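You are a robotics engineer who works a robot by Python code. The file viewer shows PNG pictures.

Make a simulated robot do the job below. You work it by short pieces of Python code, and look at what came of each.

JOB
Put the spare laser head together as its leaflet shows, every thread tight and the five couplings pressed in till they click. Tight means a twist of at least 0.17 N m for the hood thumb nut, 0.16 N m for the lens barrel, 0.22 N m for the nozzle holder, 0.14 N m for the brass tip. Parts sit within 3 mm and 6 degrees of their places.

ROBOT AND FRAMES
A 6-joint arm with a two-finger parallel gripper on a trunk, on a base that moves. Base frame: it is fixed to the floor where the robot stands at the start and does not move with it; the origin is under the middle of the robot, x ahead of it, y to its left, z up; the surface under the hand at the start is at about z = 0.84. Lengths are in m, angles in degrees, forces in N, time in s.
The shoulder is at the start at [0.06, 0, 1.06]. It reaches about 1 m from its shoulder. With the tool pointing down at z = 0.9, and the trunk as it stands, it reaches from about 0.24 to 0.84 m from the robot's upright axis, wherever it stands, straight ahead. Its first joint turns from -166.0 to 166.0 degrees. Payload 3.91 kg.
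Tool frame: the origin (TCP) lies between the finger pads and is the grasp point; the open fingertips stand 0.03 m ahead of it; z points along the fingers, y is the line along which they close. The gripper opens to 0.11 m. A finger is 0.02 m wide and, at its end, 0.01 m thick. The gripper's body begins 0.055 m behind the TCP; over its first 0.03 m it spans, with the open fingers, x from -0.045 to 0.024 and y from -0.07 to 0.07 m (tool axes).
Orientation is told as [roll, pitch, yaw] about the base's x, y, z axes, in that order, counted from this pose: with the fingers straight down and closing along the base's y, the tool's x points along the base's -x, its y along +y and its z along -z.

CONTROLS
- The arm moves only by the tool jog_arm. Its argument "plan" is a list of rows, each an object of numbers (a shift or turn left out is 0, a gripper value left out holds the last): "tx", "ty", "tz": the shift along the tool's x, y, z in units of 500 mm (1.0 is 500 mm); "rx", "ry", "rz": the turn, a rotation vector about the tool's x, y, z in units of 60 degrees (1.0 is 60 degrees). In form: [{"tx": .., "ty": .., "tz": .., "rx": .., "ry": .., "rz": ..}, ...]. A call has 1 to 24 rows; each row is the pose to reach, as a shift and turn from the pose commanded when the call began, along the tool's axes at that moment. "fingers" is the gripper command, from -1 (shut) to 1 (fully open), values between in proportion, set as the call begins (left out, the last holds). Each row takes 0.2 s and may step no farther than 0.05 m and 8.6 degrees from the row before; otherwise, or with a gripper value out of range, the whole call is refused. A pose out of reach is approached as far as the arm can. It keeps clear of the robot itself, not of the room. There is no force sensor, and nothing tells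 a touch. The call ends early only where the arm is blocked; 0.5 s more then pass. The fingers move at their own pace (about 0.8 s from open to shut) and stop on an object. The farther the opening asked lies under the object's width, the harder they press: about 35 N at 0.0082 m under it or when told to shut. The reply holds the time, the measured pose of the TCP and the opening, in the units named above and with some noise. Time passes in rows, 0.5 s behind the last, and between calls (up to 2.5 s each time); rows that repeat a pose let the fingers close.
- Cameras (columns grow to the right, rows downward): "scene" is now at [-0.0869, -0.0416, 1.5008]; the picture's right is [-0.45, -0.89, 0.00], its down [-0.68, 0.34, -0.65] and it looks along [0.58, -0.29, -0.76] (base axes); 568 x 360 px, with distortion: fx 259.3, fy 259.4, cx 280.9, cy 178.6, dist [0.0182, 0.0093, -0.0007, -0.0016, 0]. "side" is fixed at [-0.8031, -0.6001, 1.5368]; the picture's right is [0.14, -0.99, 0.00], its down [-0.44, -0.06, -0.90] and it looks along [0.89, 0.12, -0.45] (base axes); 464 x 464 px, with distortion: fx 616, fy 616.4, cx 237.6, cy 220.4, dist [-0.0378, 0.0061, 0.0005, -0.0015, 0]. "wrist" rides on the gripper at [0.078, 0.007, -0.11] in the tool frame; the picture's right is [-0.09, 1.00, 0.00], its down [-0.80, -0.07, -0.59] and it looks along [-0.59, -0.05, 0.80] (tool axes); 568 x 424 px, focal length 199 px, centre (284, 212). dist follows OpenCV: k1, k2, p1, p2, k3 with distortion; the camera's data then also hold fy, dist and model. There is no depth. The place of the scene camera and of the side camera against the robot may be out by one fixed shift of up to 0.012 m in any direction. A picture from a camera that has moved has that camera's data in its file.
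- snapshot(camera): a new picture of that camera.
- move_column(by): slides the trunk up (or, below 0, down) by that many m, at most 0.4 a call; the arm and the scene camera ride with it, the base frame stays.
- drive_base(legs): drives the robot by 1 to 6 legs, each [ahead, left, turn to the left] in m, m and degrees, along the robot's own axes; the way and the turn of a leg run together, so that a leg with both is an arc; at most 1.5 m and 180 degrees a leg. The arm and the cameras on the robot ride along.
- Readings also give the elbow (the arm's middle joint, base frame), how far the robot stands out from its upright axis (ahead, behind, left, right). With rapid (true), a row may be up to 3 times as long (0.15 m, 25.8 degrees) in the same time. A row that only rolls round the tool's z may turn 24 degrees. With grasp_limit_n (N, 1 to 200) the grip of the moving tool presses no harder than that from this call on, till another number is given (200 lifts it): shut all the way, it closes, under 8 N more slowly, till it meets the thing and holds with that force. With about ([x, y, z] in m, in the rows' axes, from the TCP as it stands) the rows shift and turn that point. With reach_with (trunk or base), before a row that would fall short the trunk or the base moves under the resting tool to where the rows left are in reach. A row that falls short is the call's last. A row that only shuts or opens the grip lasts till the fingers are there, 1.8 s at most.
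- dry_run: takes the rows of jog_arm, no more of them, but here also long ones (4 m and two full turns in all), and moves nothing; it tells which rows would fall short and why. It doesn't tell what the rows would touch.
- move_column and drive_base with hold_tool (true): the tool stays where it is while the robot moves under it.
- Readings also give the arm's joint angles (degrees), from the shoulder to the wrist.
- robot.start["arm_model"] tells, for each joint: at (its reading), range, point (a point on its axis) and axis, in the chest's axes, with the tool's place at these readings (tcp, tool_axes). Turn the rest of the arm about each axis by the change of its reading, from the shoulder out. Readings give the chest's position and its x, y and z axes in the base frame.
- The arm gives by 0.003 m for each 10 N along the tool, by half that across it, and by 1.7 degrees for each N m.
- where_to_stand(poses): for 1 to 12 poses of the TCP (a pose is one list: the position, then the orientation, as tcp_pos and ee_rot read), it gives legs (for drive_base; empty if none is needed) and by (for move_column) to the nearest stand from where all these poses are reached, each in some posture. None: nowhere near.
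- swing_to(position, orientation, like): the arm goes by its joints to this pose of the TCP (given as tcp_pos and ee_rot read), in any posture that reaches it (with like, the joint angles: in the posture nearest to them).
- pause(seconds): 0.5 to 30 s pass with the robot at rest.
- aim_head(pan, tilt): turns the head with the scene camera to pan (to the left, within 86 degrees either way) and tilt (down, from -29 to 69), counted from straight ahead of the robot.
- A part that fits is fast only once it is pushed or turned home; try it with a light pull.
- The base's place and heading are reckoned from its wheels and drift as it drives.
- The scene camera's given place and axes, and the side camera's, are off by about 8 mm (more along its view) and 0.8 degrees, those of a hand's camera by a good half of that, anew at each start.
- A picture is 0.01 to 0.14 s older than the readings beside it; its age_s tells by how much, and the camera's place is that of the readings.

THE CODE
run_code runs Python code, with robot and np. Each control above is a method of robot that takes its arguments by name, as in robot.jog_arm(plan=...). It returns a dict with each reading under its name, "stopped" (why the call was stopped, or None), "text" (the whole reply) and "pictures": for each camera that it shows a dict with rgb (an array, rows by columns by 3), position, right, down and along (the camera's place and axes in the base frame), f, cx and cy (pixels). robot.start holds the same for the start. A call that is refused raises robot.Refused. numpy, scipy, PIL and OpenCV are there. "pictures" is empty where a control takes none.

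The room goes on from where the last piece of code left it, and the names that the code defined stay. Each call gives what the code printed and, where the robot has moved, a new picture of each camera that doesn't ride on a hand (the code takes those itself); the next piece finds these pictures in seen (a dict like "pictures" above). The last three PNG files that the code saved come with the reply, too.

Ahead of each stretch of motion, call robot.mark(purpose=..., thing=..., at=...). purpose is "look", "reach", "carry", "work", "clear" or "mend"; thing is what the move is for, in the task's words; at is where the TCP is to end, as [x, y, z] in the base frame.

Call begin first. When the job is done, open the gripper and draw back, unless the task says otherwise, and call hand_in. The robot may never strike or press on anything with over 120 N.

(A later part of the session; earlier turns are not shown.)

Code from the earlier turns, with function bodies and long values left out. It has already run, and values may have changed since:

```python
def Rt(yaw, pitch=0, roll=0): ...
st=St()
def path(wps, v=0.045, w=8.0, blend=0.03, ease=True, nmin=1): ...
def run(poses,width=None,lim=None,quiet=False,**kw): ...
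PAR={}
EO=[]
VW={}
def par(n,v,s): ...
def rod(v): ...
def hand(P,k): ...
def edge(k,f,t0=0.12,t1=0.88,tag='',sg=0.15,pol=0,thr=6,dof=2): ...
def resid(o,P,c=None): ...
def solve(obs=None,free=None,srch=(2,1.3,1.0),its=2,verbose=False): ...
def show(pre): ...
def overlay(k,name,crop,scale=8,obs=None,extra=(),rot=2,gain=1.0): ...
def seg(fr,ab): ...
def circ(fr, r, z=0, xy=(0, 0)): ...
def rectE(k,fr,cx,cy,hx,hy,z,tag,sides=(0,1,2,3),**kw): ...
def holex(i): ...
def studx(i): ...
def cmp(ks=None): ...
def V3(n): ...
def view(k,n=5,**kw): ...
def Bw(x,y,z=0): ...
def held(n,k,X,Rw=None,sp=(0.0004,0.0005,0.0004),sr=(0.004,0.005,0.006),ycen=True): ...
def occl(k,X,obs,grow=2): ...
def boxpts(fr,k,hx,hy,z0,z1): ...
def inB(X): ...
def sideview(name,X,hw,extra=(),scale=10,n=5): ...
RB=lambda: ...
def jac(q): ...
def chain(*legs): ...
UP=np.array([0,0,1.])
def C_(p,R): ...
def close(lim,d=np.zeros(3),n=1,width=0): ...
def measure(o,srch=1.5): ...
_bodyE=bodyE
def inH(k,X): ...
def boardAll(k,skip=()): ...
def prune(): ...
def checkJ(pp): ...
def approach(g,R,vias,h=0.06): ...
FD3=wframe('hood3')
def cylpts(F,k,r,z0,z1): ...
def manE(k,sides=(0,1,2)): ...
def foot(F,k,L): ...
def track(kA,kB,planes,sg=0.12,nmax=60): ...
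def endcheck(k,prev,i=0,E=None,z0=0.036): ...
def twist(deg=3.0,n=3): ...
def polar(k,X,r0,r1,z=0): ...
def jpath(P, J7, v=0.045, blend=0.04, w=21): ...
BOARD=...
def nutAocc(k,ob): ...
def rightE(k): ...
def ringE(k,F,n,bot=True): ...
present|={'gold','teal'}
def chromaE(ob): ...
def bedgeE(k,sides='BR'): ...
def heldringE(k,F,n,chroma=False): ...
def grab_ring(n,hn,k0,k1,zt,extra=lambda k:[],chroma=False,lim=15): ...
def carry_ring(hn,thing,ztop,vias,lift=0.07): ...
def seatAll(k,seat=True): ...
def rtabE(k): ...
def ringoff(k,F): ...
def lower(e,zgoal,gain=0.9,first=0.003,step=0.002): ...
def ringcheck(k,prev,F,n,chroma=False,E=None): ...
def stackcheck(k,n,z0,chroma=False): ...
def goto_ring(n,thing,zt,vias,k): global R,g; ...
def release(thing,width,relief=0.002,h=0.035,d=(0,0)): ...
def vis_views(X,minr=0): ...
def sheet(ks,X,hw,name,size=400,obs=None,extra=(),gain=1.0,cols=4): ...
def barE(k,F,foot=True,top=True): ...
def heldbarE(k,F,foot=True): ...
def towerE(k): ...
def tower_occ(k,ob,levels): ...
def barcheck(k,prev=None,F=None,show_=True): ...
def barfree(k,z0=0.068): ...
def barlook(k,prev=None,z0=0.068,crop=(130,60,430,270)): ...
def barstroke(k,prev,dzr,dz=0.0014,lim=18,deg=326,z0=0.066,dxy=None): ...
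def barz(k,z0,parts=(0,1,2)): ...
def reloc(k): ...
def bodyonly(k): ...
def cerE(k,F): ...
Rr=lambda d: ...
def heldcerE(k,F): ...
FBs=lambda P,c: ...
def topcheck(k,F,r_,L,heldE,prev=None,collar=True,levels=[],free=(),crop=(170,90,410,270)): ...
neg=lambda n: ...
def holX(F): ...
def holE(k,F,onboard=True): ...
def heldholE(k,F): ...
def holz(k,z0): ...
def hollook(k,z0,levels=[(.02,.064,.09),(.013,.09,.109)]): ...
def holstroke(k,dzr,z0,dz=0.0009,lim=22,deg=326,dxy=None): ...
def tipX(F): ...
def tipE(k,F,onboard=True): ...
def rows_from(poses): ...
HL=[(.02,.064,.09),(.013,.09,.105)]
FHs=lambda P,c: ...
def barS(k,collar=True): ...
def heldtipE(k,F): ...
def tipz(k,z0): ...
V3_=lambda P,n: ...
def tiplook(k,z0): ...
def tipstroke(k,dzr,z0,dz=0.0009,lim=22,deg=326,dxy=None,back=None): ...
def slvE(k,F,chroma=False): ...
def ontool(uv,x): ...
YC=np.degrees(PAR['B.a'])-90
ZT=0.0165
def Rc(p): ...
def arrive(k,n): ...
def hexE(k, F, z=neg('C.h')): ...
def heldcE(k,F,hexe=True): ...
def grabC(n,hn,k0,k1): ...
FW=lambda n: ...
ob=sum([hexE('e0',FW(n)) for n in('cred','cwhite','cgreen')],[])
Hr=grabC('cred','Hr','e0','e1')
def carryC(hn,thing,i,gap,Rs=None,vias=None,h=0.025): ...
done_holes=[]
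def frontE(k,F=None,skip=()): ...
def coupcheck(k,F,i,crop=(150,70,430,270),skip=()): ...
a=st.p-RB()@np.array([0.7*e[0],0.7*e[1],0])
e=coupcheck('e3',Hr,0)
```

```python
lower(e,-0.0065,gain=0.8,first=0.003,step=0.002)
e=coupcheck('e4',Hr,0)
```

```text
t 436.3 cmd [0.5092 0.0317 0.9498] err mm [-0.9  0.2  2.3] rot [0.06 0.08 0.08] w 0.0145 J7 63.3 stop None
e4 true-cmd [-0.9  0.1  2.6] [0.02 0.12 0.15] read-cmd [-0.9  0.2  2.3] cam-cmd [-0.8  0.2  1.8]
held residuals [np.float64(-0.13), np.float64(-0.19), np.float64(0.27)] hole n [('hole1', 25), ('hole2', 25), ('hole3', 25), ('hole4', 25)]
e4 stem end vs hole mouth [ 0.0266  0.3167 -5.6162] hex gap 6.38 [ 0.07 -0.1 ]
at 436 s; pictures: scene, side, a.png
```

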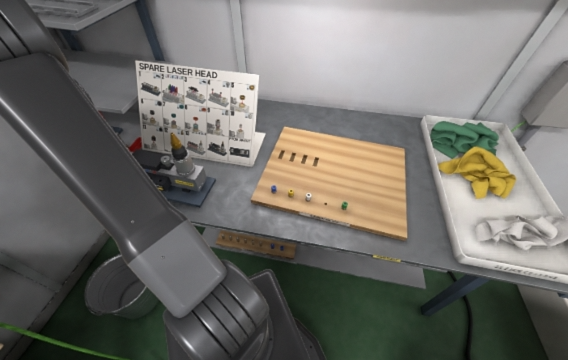

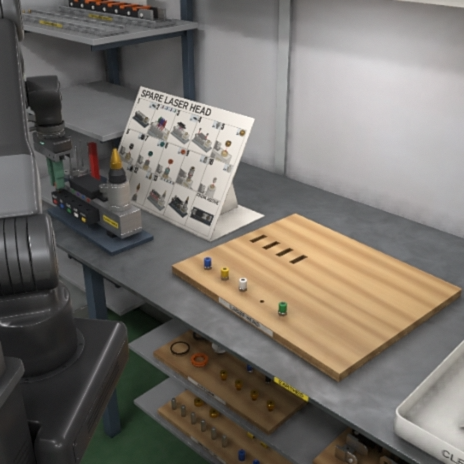

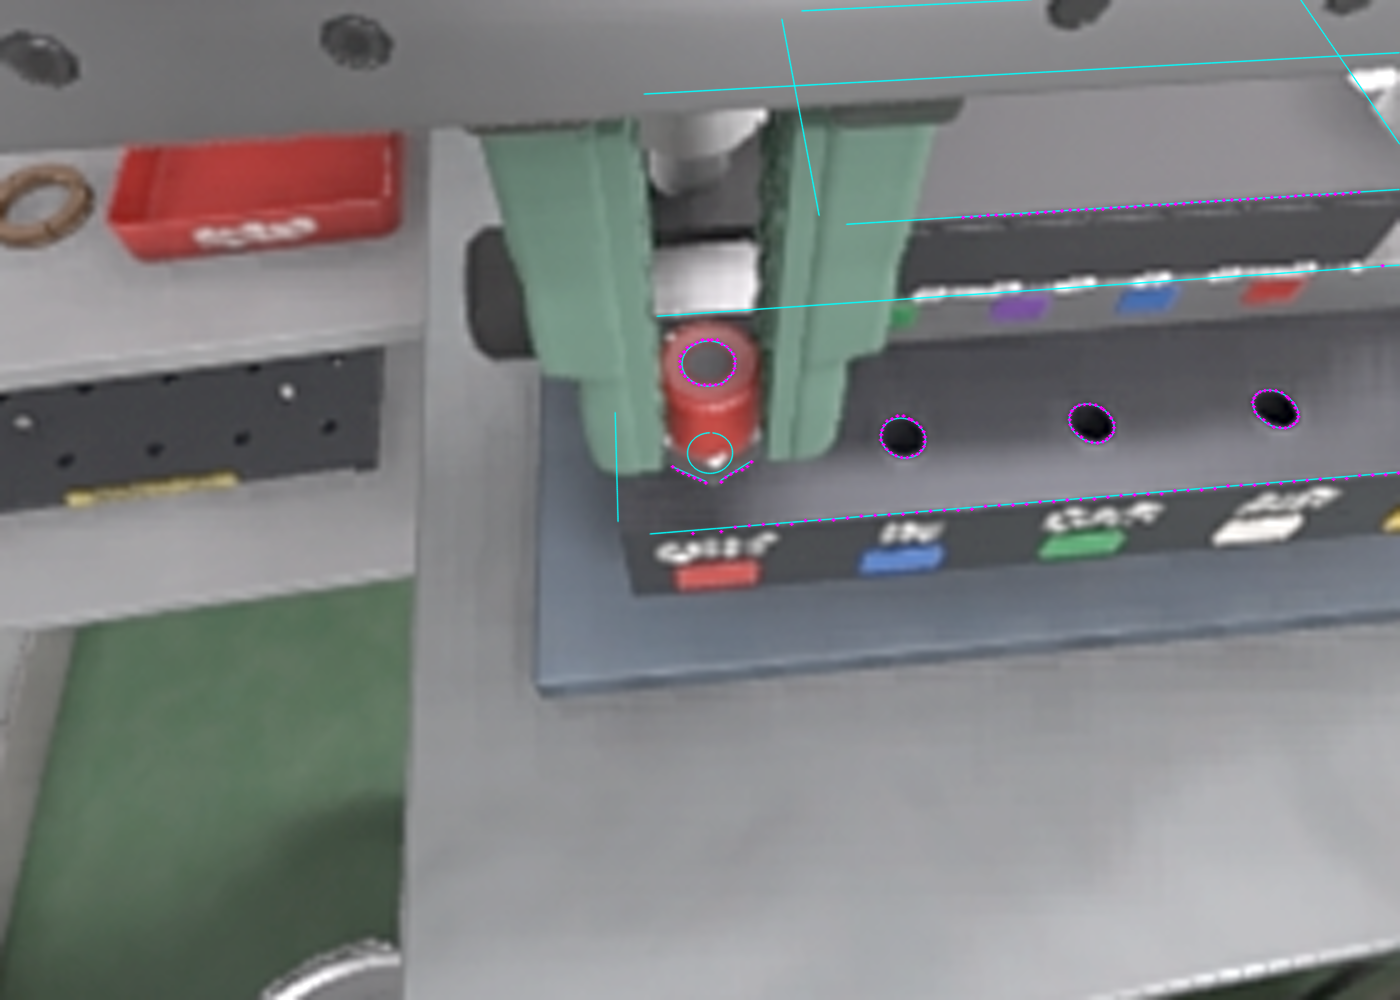

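```python
robot.mark(purpose='work',thing='red coupling',at=(st.p-0.006*UP).tolist())
p0=st.p.copy()
run([(p0-z*UP,st.R) for z in(0.002,0.0045,0.007,0.009,0.0105,0.0115)])
e=coupcheck('e5',Hr,0)
def coupfree(k,i,z0=0.0):
    n='Cf'+k+'_%d'%i; X=Bw(holex(i),'B.hy',PAR['B.hz']+PAR['C.h']+z0)
    for a,v,sg in zip('xyz',X,(1e-6,1e-6,.004)): par(n+'.'+a,v,sg)
    par(n+'.u',0,0.0006)
    F=lambda P,c:(V3_(P,n)+P[n+'.u']*RB()[:,0],np.eye(3))
    ho=[edge(k,circ(F,'C.ri'),0,0.98,'c_hole',pol=1,dof=3,thr=3)]; ho[0]['nomask']=True
    solve(ho,lambda m:m.startswith(n+'.'),srch=(3,2,1)); EO[:]=[o for o in EO if not any(o is h for h in ho)]
    gap=inB(V3(n))[2]-PAR['B.hz']-PAR['C.h']; print(k,'coupling',i,'gap if on axis %.2f'%(gap*1e3),'side %.2f'%(PAR[n+'.u']*1e3),'in hand',np.round(inH(k,V3(n))*1e3,2)); return gap,ho
coupfree('e4',0,0.006); coupfree('e5',0,e[2]+PAR['C.L']);
```

```text
t 437.7 cmd [0.5092 0.0317 0.9383] err mm [-1.1  0.1  7.2] rot [0.12 0.16 0.08] w 0.0145 J7 63.0 stop None
e5 true-cmd [-0.7 -0.1  7.6] [0.14 0.15 0.18] read-cmd [-1.1  0.1  7.2] cam-cmd [-1.1  1.6  7.2]
held residuals [np.float64(-0.08), np.float64(-0.28), np.float64(0.57)] hole n [('hole1', 26), ('hole2', 26), ('hole3', 26), ('hole4', 26)]
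e5 stem end vs hole mouth [  0.0686   0.1587 -12.0374] hex gap -0.04 [ 0.  -0.2]
e4 coupling 0 gap if on axis 6.16 side 0.18 in hand [-0.56 -0.01 16.34]
e5 coupling 0 gap if on axis 0.13 side 0.20 in hand [-0.34 -0.01 15.95]
at 438 s; pictures: scene, side, a.png
```

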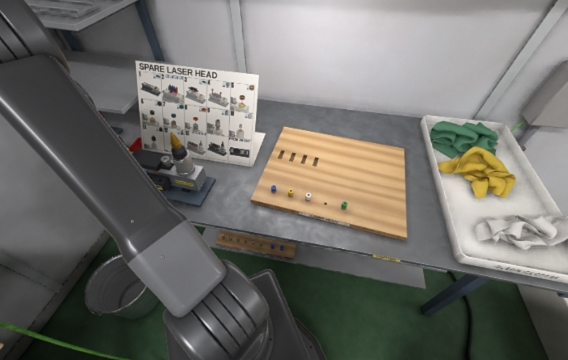

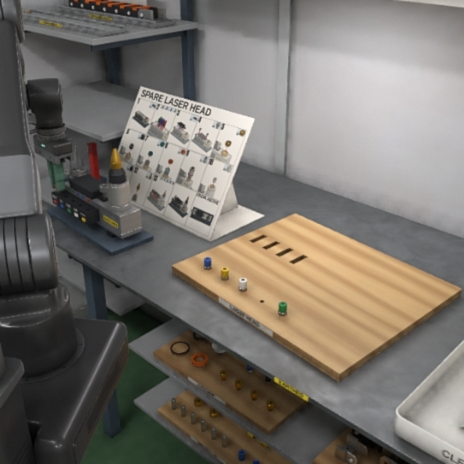

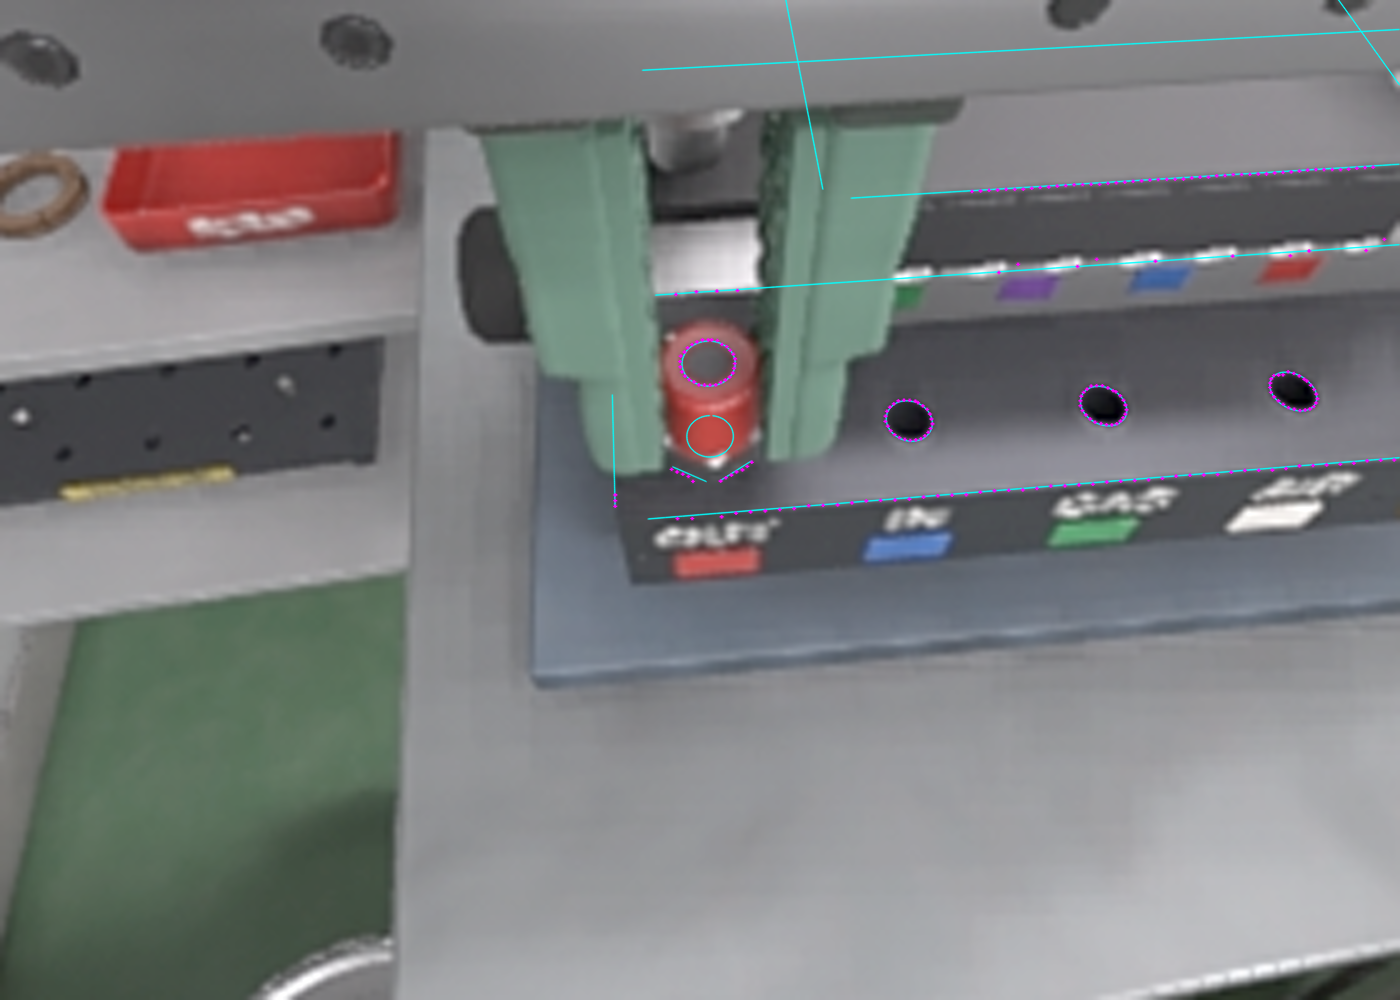

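```python
p0=st.p.copy()
run([(p0+z*UP,st.R) for z in(0.004,0.007,0.0089)])
e=coupcheck('e6',Hr,0); coupfree('e6',0,e[2]+PAR['C.L']);
```

```text
t 438.5 cmd [0.5092 0.0317 0.9472] err mm [-0.9  0.2 -1.7] rot [0.05 0.22 0.08] w 0.0145 J7 63.2 stop None
e6 true-cmd [-0.6 -0.1 -1.3] [0.04 0.22 0.13] read-cmd [-0.9  0.2 -1.7] cam-cmd [-0.5 -0.2 -1.2]
held residuals [np.float64(-0.13), np.float64(-0.38), np.float64(0.46)] hole n [('hole1', 26), ('hole2', 26), ('hole3', 26), ('hole4', 26)]
e6 stem end vs hole mouth [  0.0442   0.0377 -12.0863] hex gap -0.09 [ 0.12 -0.19]
e6 coupling 0 gap if on axis 0.38 side 0.27 in hand [-0.23 -0.06 15.65]
at 439 s; pictures: scene, side, a.png
```

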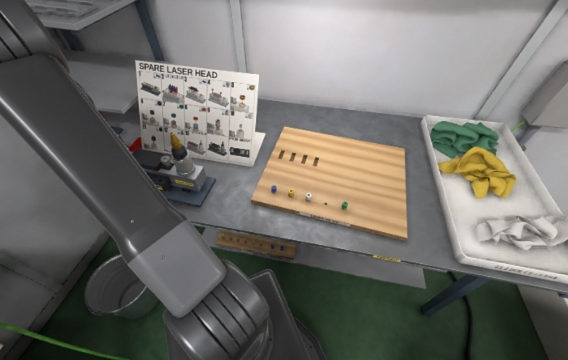

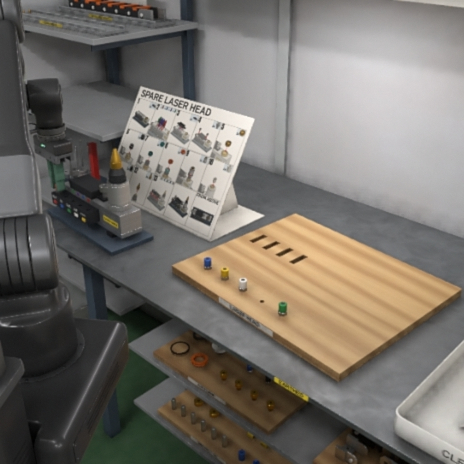

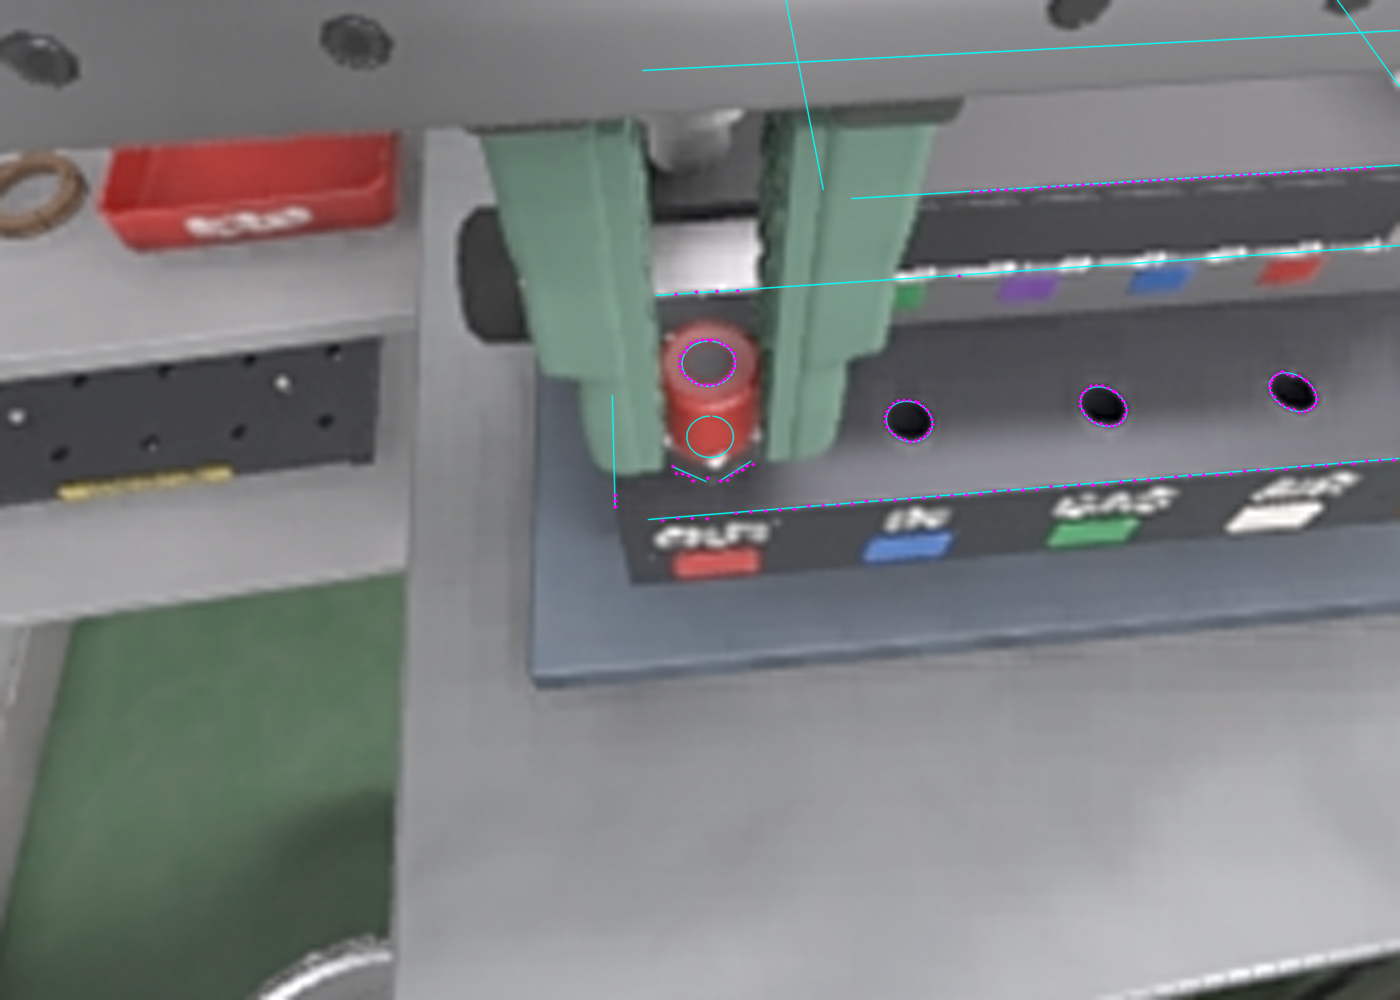

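```python
run([(st.p+0.0013*UP,st.R)])
e=coupcheck('e7',Hr,0); coupfree('e7',0,e[2]+PAR['C.L']);
```

```text
t 438.8 cmd [0.5092 0.0317 0.9485] err mm [-1.   0.2 -3. ] rot [ 0.11  0.3  -0.02] w 0.0145 J7 63.2 stop None
e7 true-cmd [-0.6 -0.1 -2.6] [0.06 0.23 0.08] read-cmd [-1.   0.2 -3. ] cam-cmd [-0.8 -0.1 -2.7]
held residuals [np.float64(-0.19), np.float64(-0.36), np.float64(0.61)] hole n [('hole1', 26), ('hole2', 26), ('hole3', 26), ('hole4', 26)]
e7 stem end vs hole mouth [  0.0145   0.0436 -12.0965] hex gap -0.10 [ 0.11 -0.21]
e7 coupling 0 gap if on axis 0.35 side 0.23 in hand [-0.22 -0.02 15.67]
at 439 s; pictures: scene, side, a.png
```

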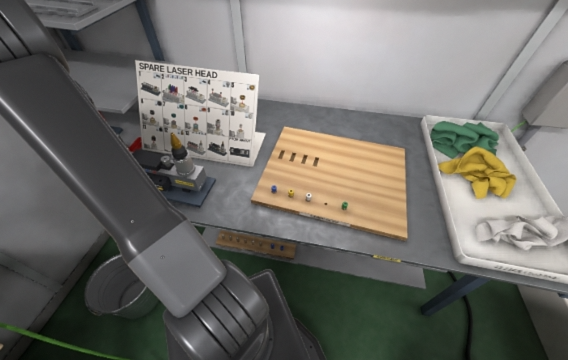

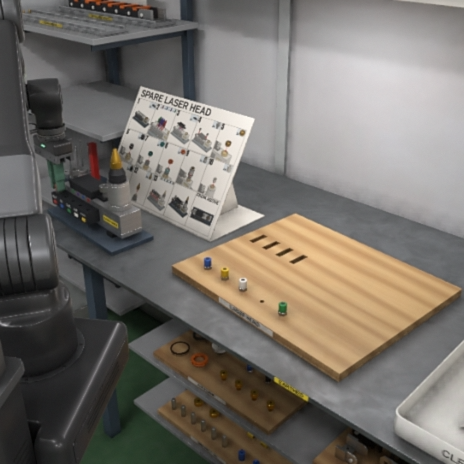

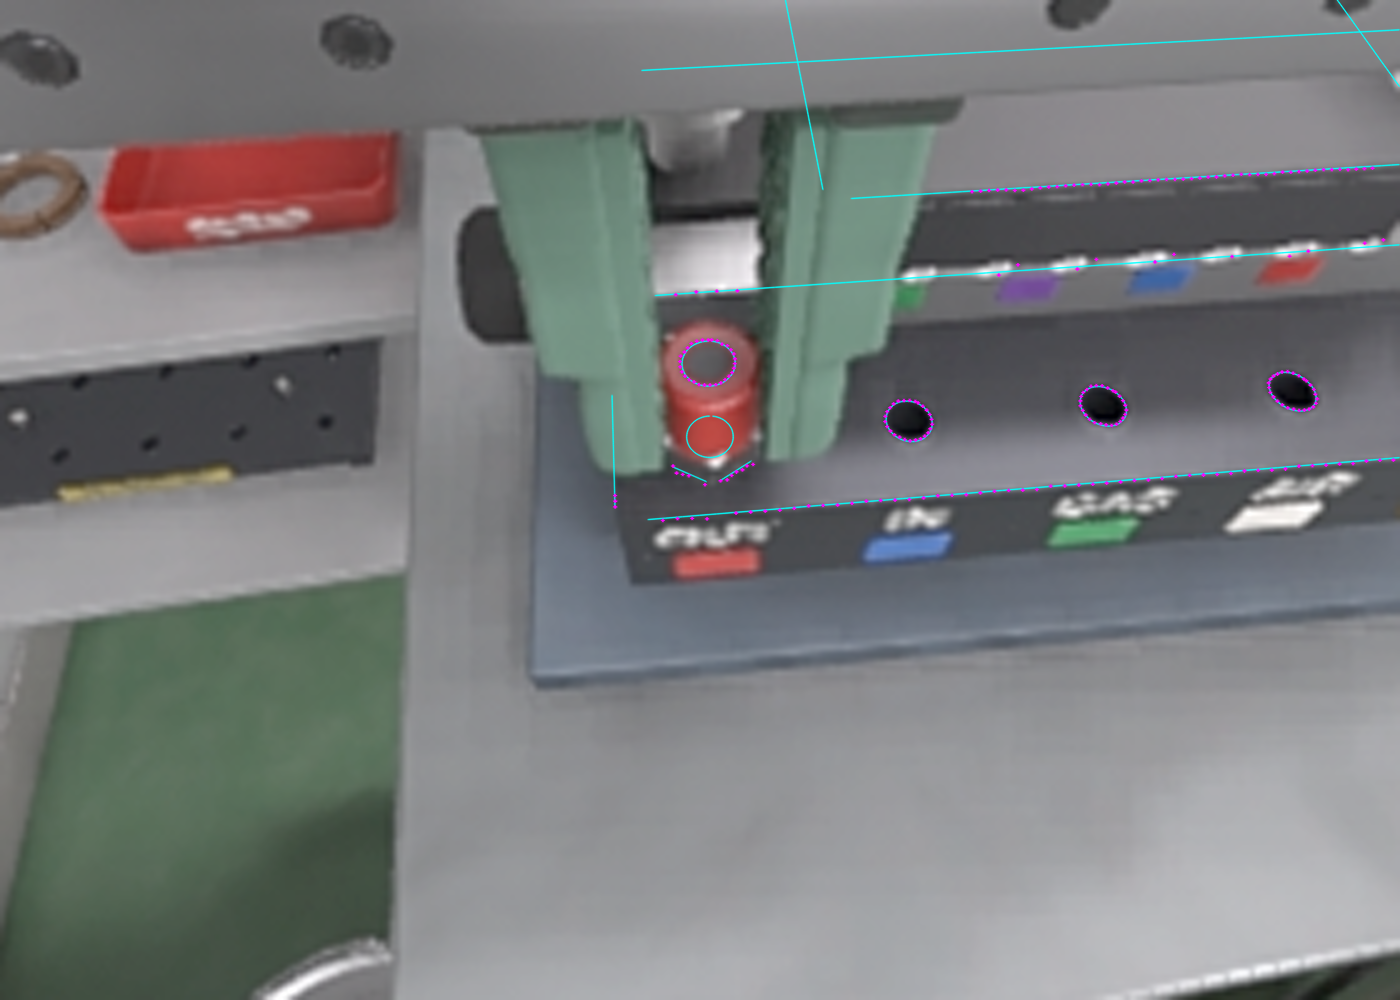

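```python
def nextC(prev_thing,n,thing,k,R=None,vias=None,relief=-0.002):
    R=Rt(YC) if R is None else R; g=V3(n)+ZT*UP; p0=st.p.copy()
    robot.mark(purpose='clear',thing=prev_thing,at=(p0+0.03*UP).tolist())
    run([(p0+relief*UP,st.R)]*2+[(p0+0.002*UP,st.R),(p0+0.014*UP,st.R),(p0+0.03*UP,st.R)],width=0.027)
    done_holes.append(len(done_holes)); i=done_holes[-1]; kk=k+'r'
    view(kk); ob=frontE(kk); solve(ob,lambda m:m.startswith(kk+'.'),srch=(3,2,1)); prune(); gap,ho=coupfree(kk,i); overlay(kk,'c.png',(150,70,430,270),4,obs=ob+ho,gain=1.4)
    robot.mark(purpose='reach',thing=thing,at=g.tolist())
    vias=vias or [Bw(0.085,0.10,0.075),Bw(-0.10,0.10,0.07)]
    run(checkJ(approach(g,R,[(v,R) for v in vias],h=0.055)))
    arrive(k,n)
nextC('red coupling','cblue','blue coupling','f0')
```

```text
t 440.3 cmd [0.5092 0.0317 0.9785] err mm [-0.7  0.2 -0.7] rot [ 0.05  0.22 -0.02] w 0.0265 J7 63.2 stop None
f0r coupling 0 gap if on axis 0.11 side 0.38 in hand [-0.   -0.1  48.39]
rows 16 J7 14.0 63.0 J3 min 73.0
t 444.6 cmd [ 0.2836 -0.3846  0.8982] err mm [-1.4 -0.6  2. ] rot [0.05 0.22 0.08] w 0.0265 J7 13.5 stop None
f0 true-cmd [-1.  -0.6  1.2] [ 0.11  0.17 -0.01] read-cmd [-1.4 -0.6  2. ] cam-cmd [-1.2 -0.2  1. ]
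cblue in hand [-0.2671  0.5839 17.2929]
at 445 s; pictures: scene, side, c.png, a.png
```

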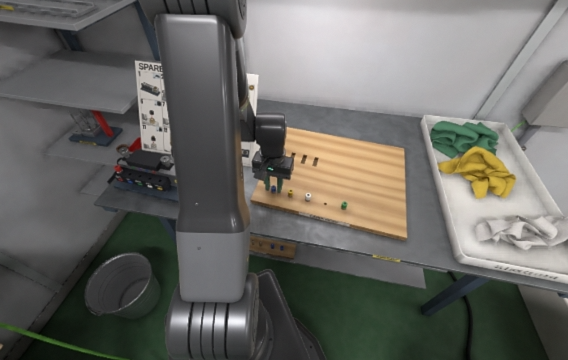

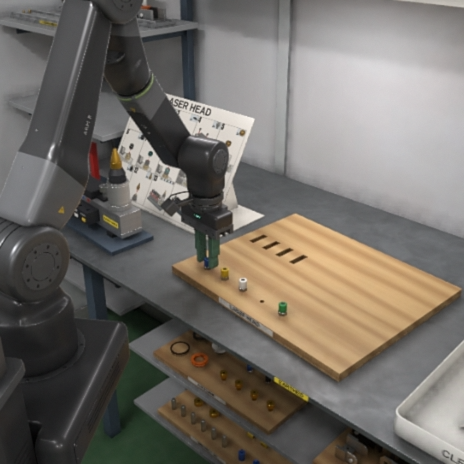

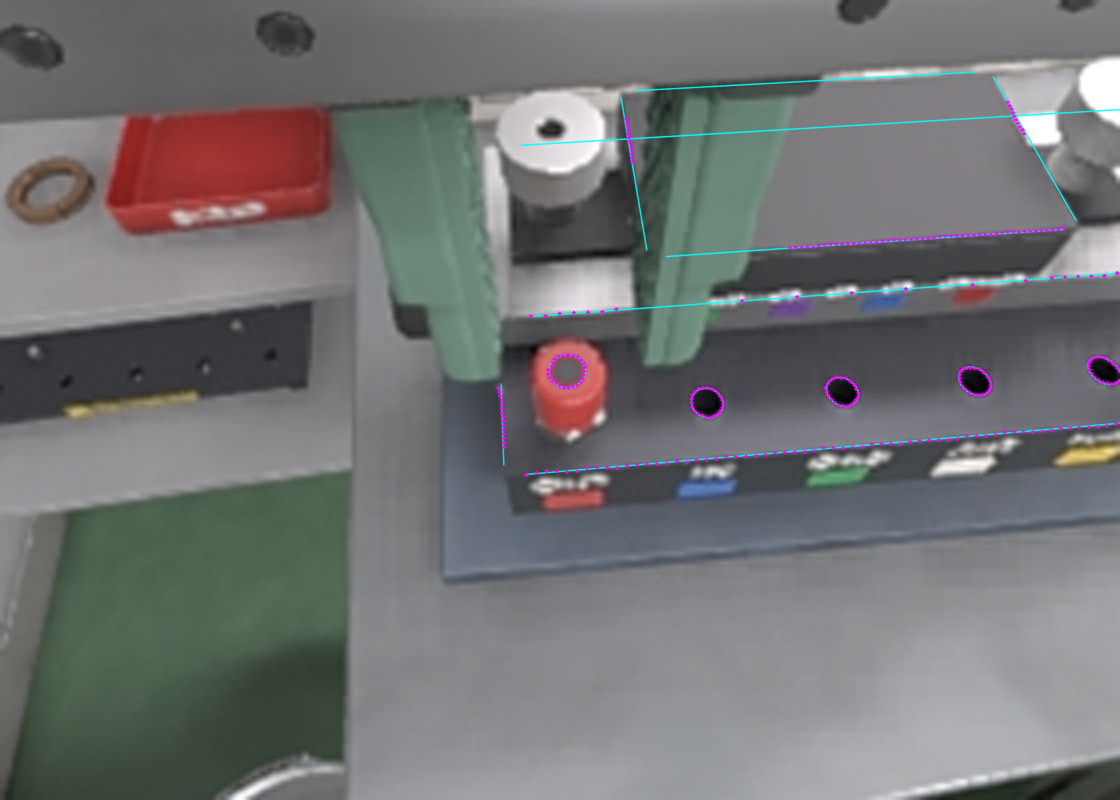

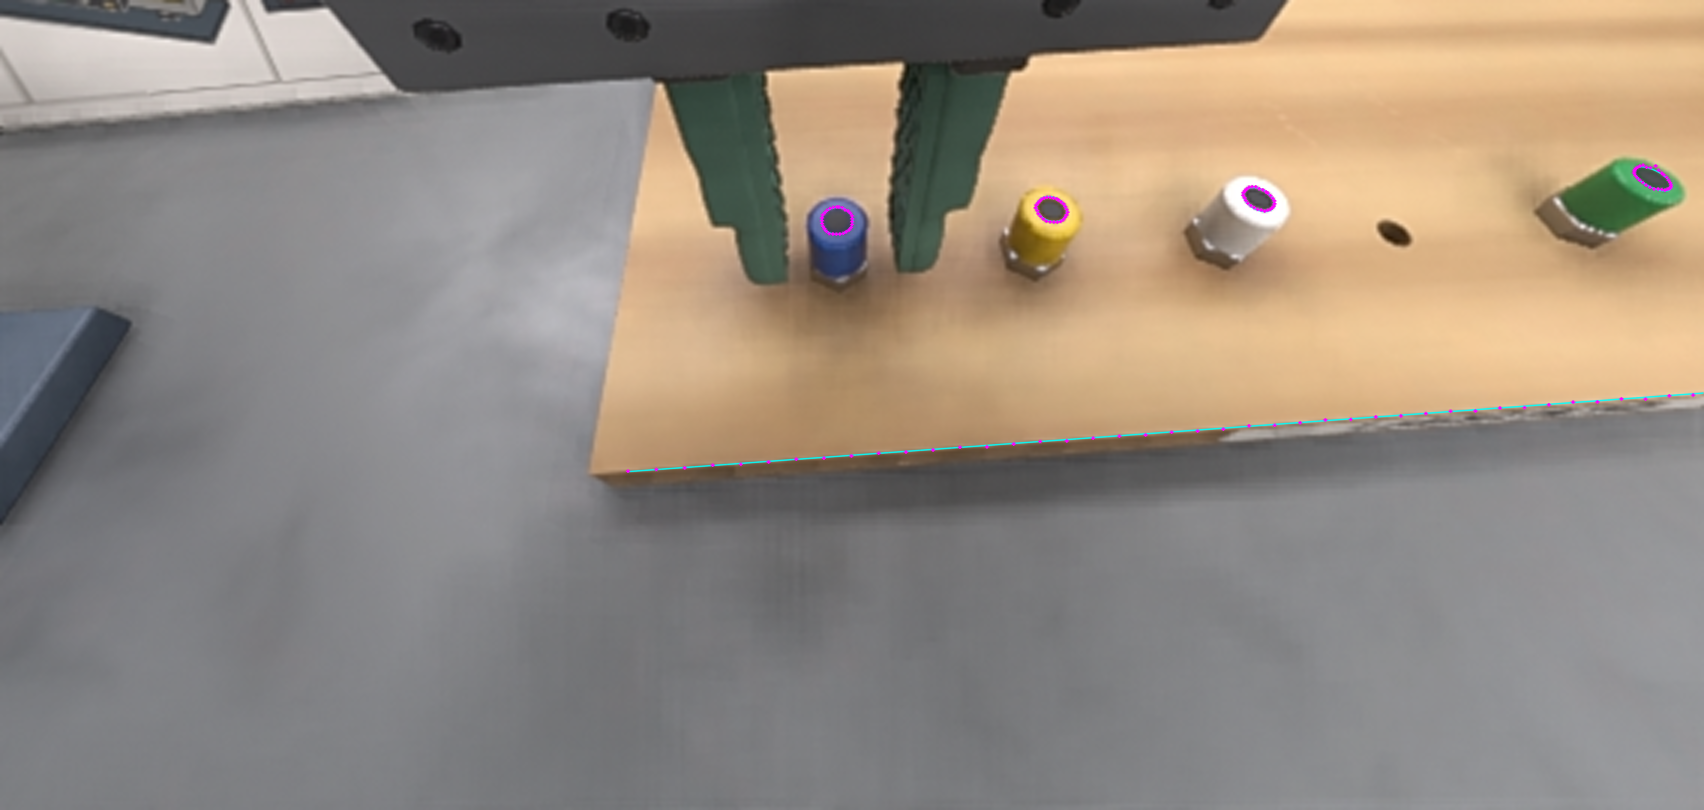

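```python
Hbl=grabC('cblue','Hl','f0','f1'); assert 0.013<st.last['gripper_width']<0.016
carryC('Hl','blue coupling',1,0.0162,h=0.03)
e=coupcheck('f2',Hbl,1)
```

```text
t 445.5 cmd [ 0.2841 -0.3844  0.8976] err mm [-1.6 -0.8  2.1] rot [0.11 0.3  0.08] w 0.0145 J7 13.4 stop None
f1 true-cmd [-1.7 -1.1  1.2] [ 0.17  0.25 -0.01] read-cmd [-1.6 -0.8  2.1] cam-cmd [-1.3 -0.6  1.2]
Hl.x=-0.29(0.00) Hl.y=0.00(0.00) Hl.z=16.64(0.00) Hl.rx=0.00(0.00) Hl.ry=-0.30(0.00) Hl.rz=0.00(0.00)
Hl.x=-0.13(0.20) Hl.y=0.02(0.09) Hl.z=16.63(0.28) Hl.rx=-0.09(0.22) Hl.ry=-0.36(0.47) Hl.rz=0.18(1.58)
rows 18 J7 14.0 62.0 J3 min 74.0
t 450.1 cmd [0.4878 0.0052 0.9623] err mm [0.2 1.  0.1] rot [0.05 0.22 0.08] w 0.0145 J7 61.7 stop None
f2 true-cmd [0.3 1.1 0.8] [0.02 0.23 0.11] read-cmd [0.2 1.  0.1] cam-cmd [-0.1  2.2  0.5]
held residuals [np.float64(-0.12), np.float64(-0.4), np.float64(0.43)] hole n [('hole2', 24), ('hole3', 24), ('hole4', 24)]
f2 stem end vs hole mouth [1.5685 0.1975 4.5958] hex gap 16.60 [0.04 0.17]
at 450 s; pictures: scene, side, b.png, a.png
```

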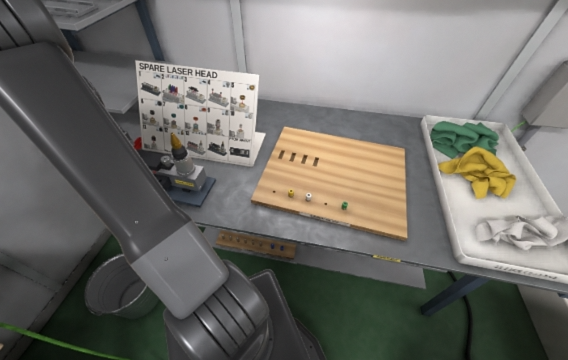

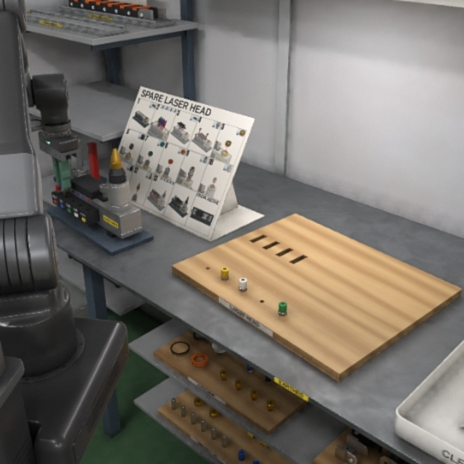

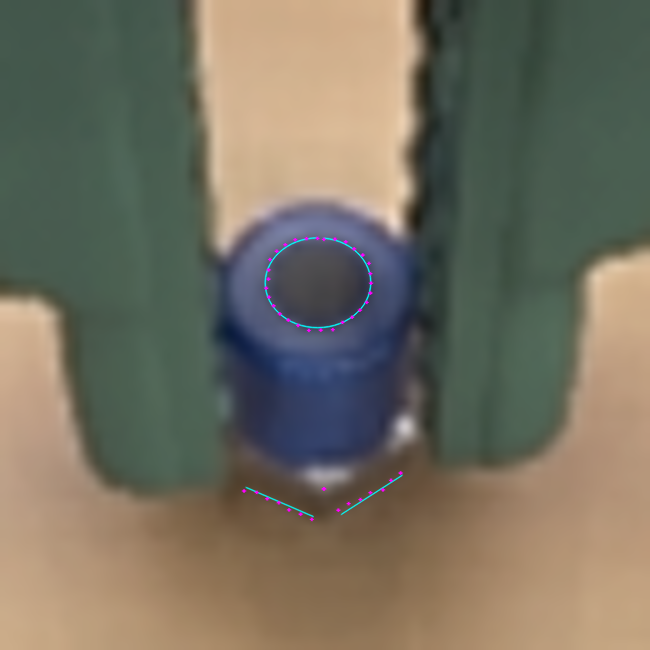

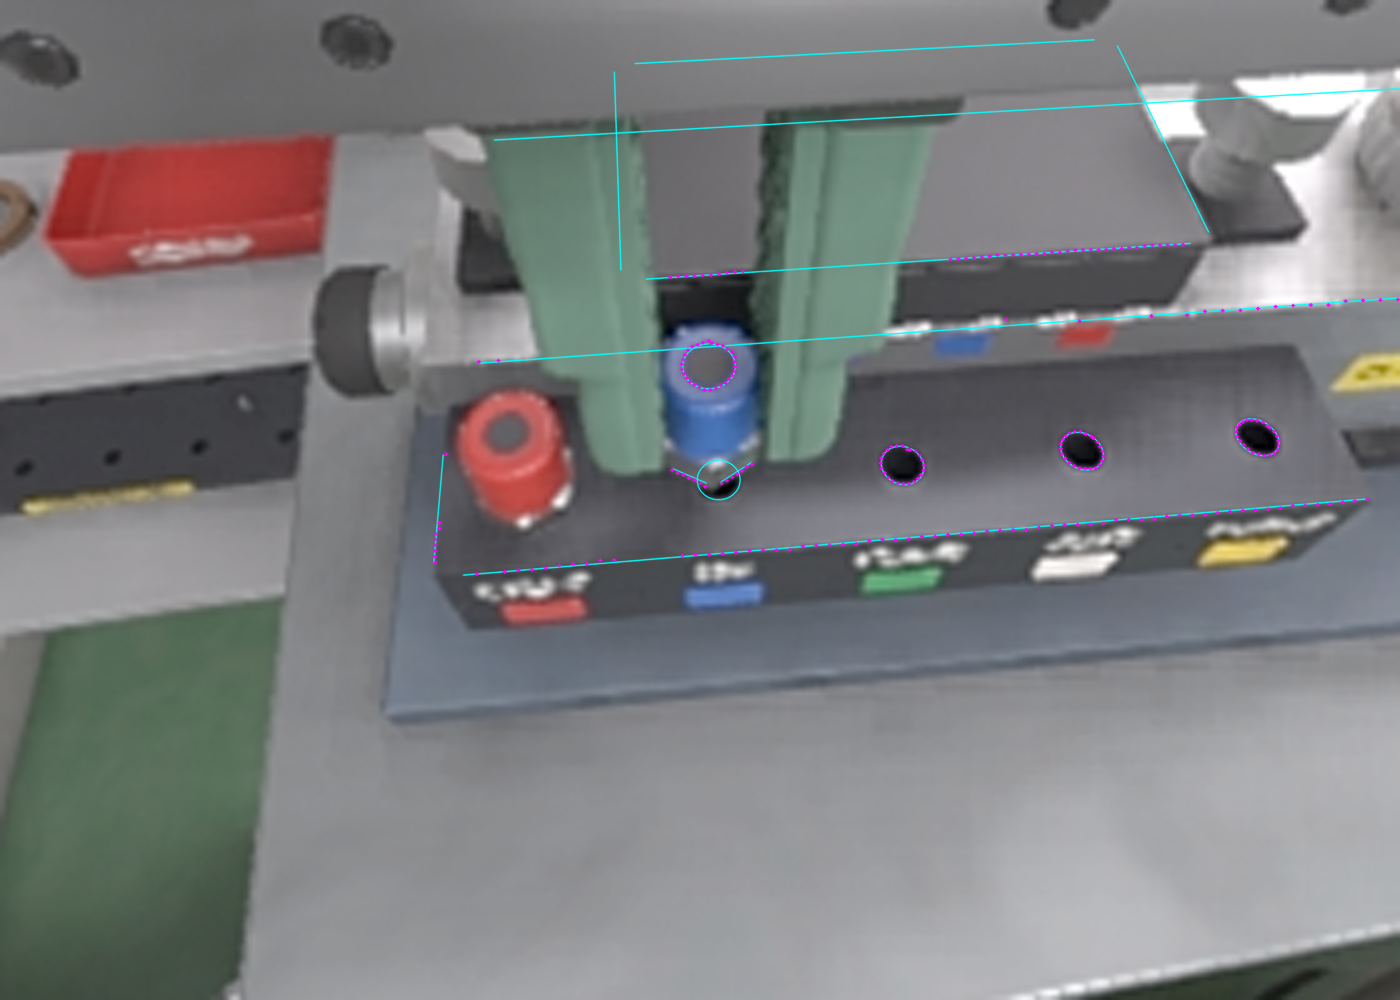

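```python
def align_insert(e,F,i,ks):
    ks=list(ks)
    if np.hypot(e[0],e[1])>0.0009:
        a=st.p-RB()@np.array([0.7*e[0],0.7*e[1],0]); D=max(e[2]-0.0024,0.0002)
        run([(a-0.5*D*UP,st.R),(a-D*UP,st.R)]); e=coupcheck(ks[0],F,i)
        if np.hypot(e[0],e[1])>0.0011: print('still off'); return e,False
    lower(e,-0.0055,gain=0.8,first=min(0.003,max(e[2]-0.0005,0.001)),step=0.002)
    e=coupcheck(ks[1],F,i); return e,e[2]<-0.003
e,ok=align_insert(e,Hbl,1,['f3','f4']); print(ok)
```

```text
t 450.8 cmd [0.4872 0.0042 0.9601] err mm [-1.7 -0.6  0.1] rot [0.05 0.22 0.08] w 0.0145 J7 61.6 stop None
f3 true-cmd [-1.  -0.   0.4] [0.03 0.24 0.15] read-cmd [-1.7 -0.6  0.1] cam-cmd [-0.9  0.6 -0.6]
held residuals [np.float64(-0.13), np.float64(-0.2), np.float64(0.61)] hole n [('hole2', 25), ('hole3', 24), ('hole4', 24)]
f3 stem end vs hole mouth [-1.2542  0.3841  1.9655] hex gap 13.97 [0.03 0.16]
still off
False
at 451 s; pictures: scene, side, a.png
```

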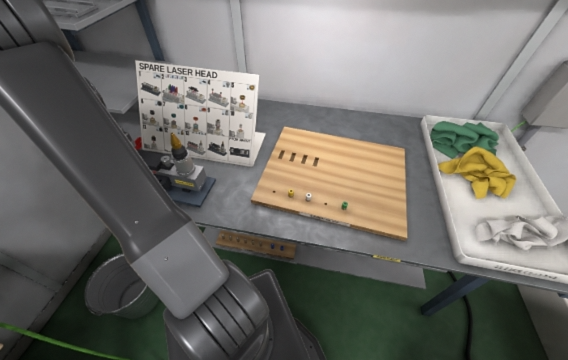

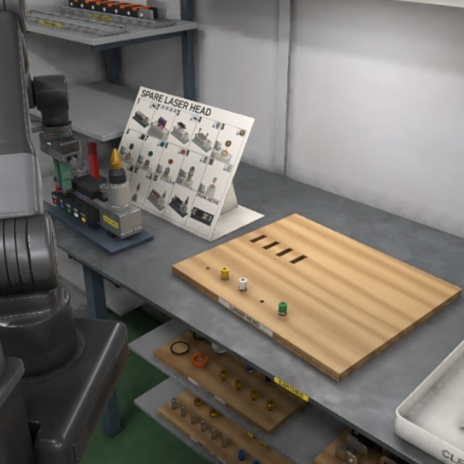

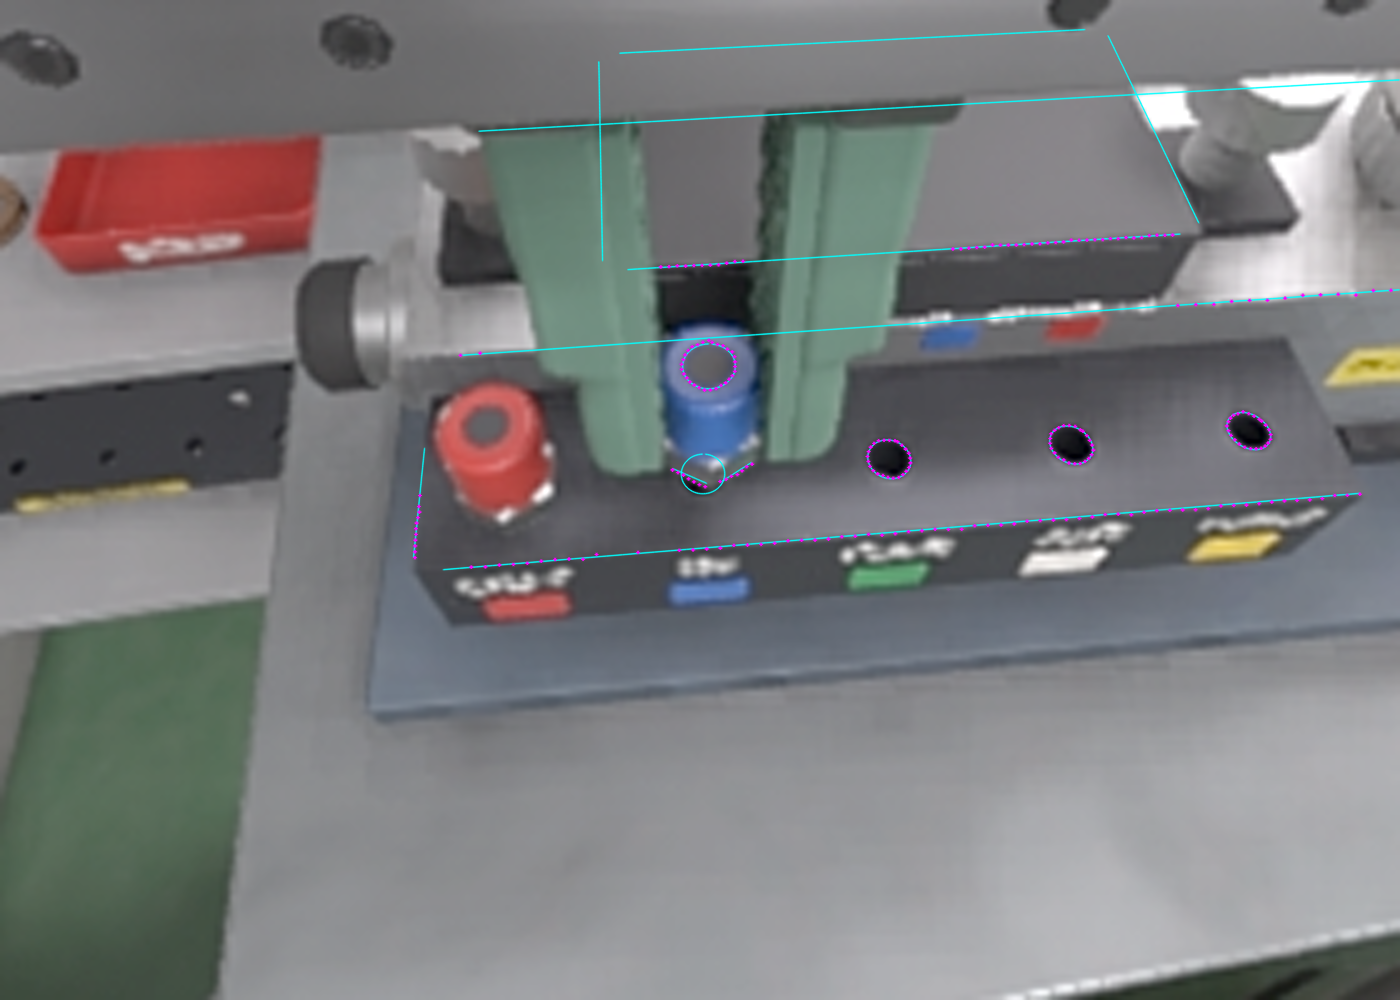

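```python
MERR=np.array([-0.0008,-0.0001,0])
def eff(e,k,rel=0.7):
    t_,_=hand(PAR,k); dv=t_-VW[k]['p']['cp']-MERR; dv[2]=0
    return e-rel*(RB().T@dv)
e2=eff(e,'f3'); print(e2*1e3)
lower(e2,-0.0055,gain=1.0,first=0.0012,step=0.002)
e=coupcheck('f4',Hbl,1)
```

```text
[-1.2052  0.244   1.9655]
t 452.3 cmd [0.4882 0.005  0.9526] err mm [-0.8  0.4  1.4] rot [-0.06  0.56  0.08] w 0.0145 J7 61.5 stop None
f4 true-cmd [-0.3 -0.2  1.8] [-0.06  0.59  0.1 ] read-cmd [-0.8  0.4  1.4] cam-cmd [-1.5  0.1  2.1]
held residuals [np.float64(-0.07), np.float64(-0.57), np.float64(0.55)] hole n [('hole2', 25), ('hole3', 25), ('hole4', 25)]
f4 stem end vs hole mouth [ 0.0206 -0.3207 -4.0249] hex gap 7.98 [ 0.32 -0.07]
at 452 s; pictures: scene, side, a.png
```

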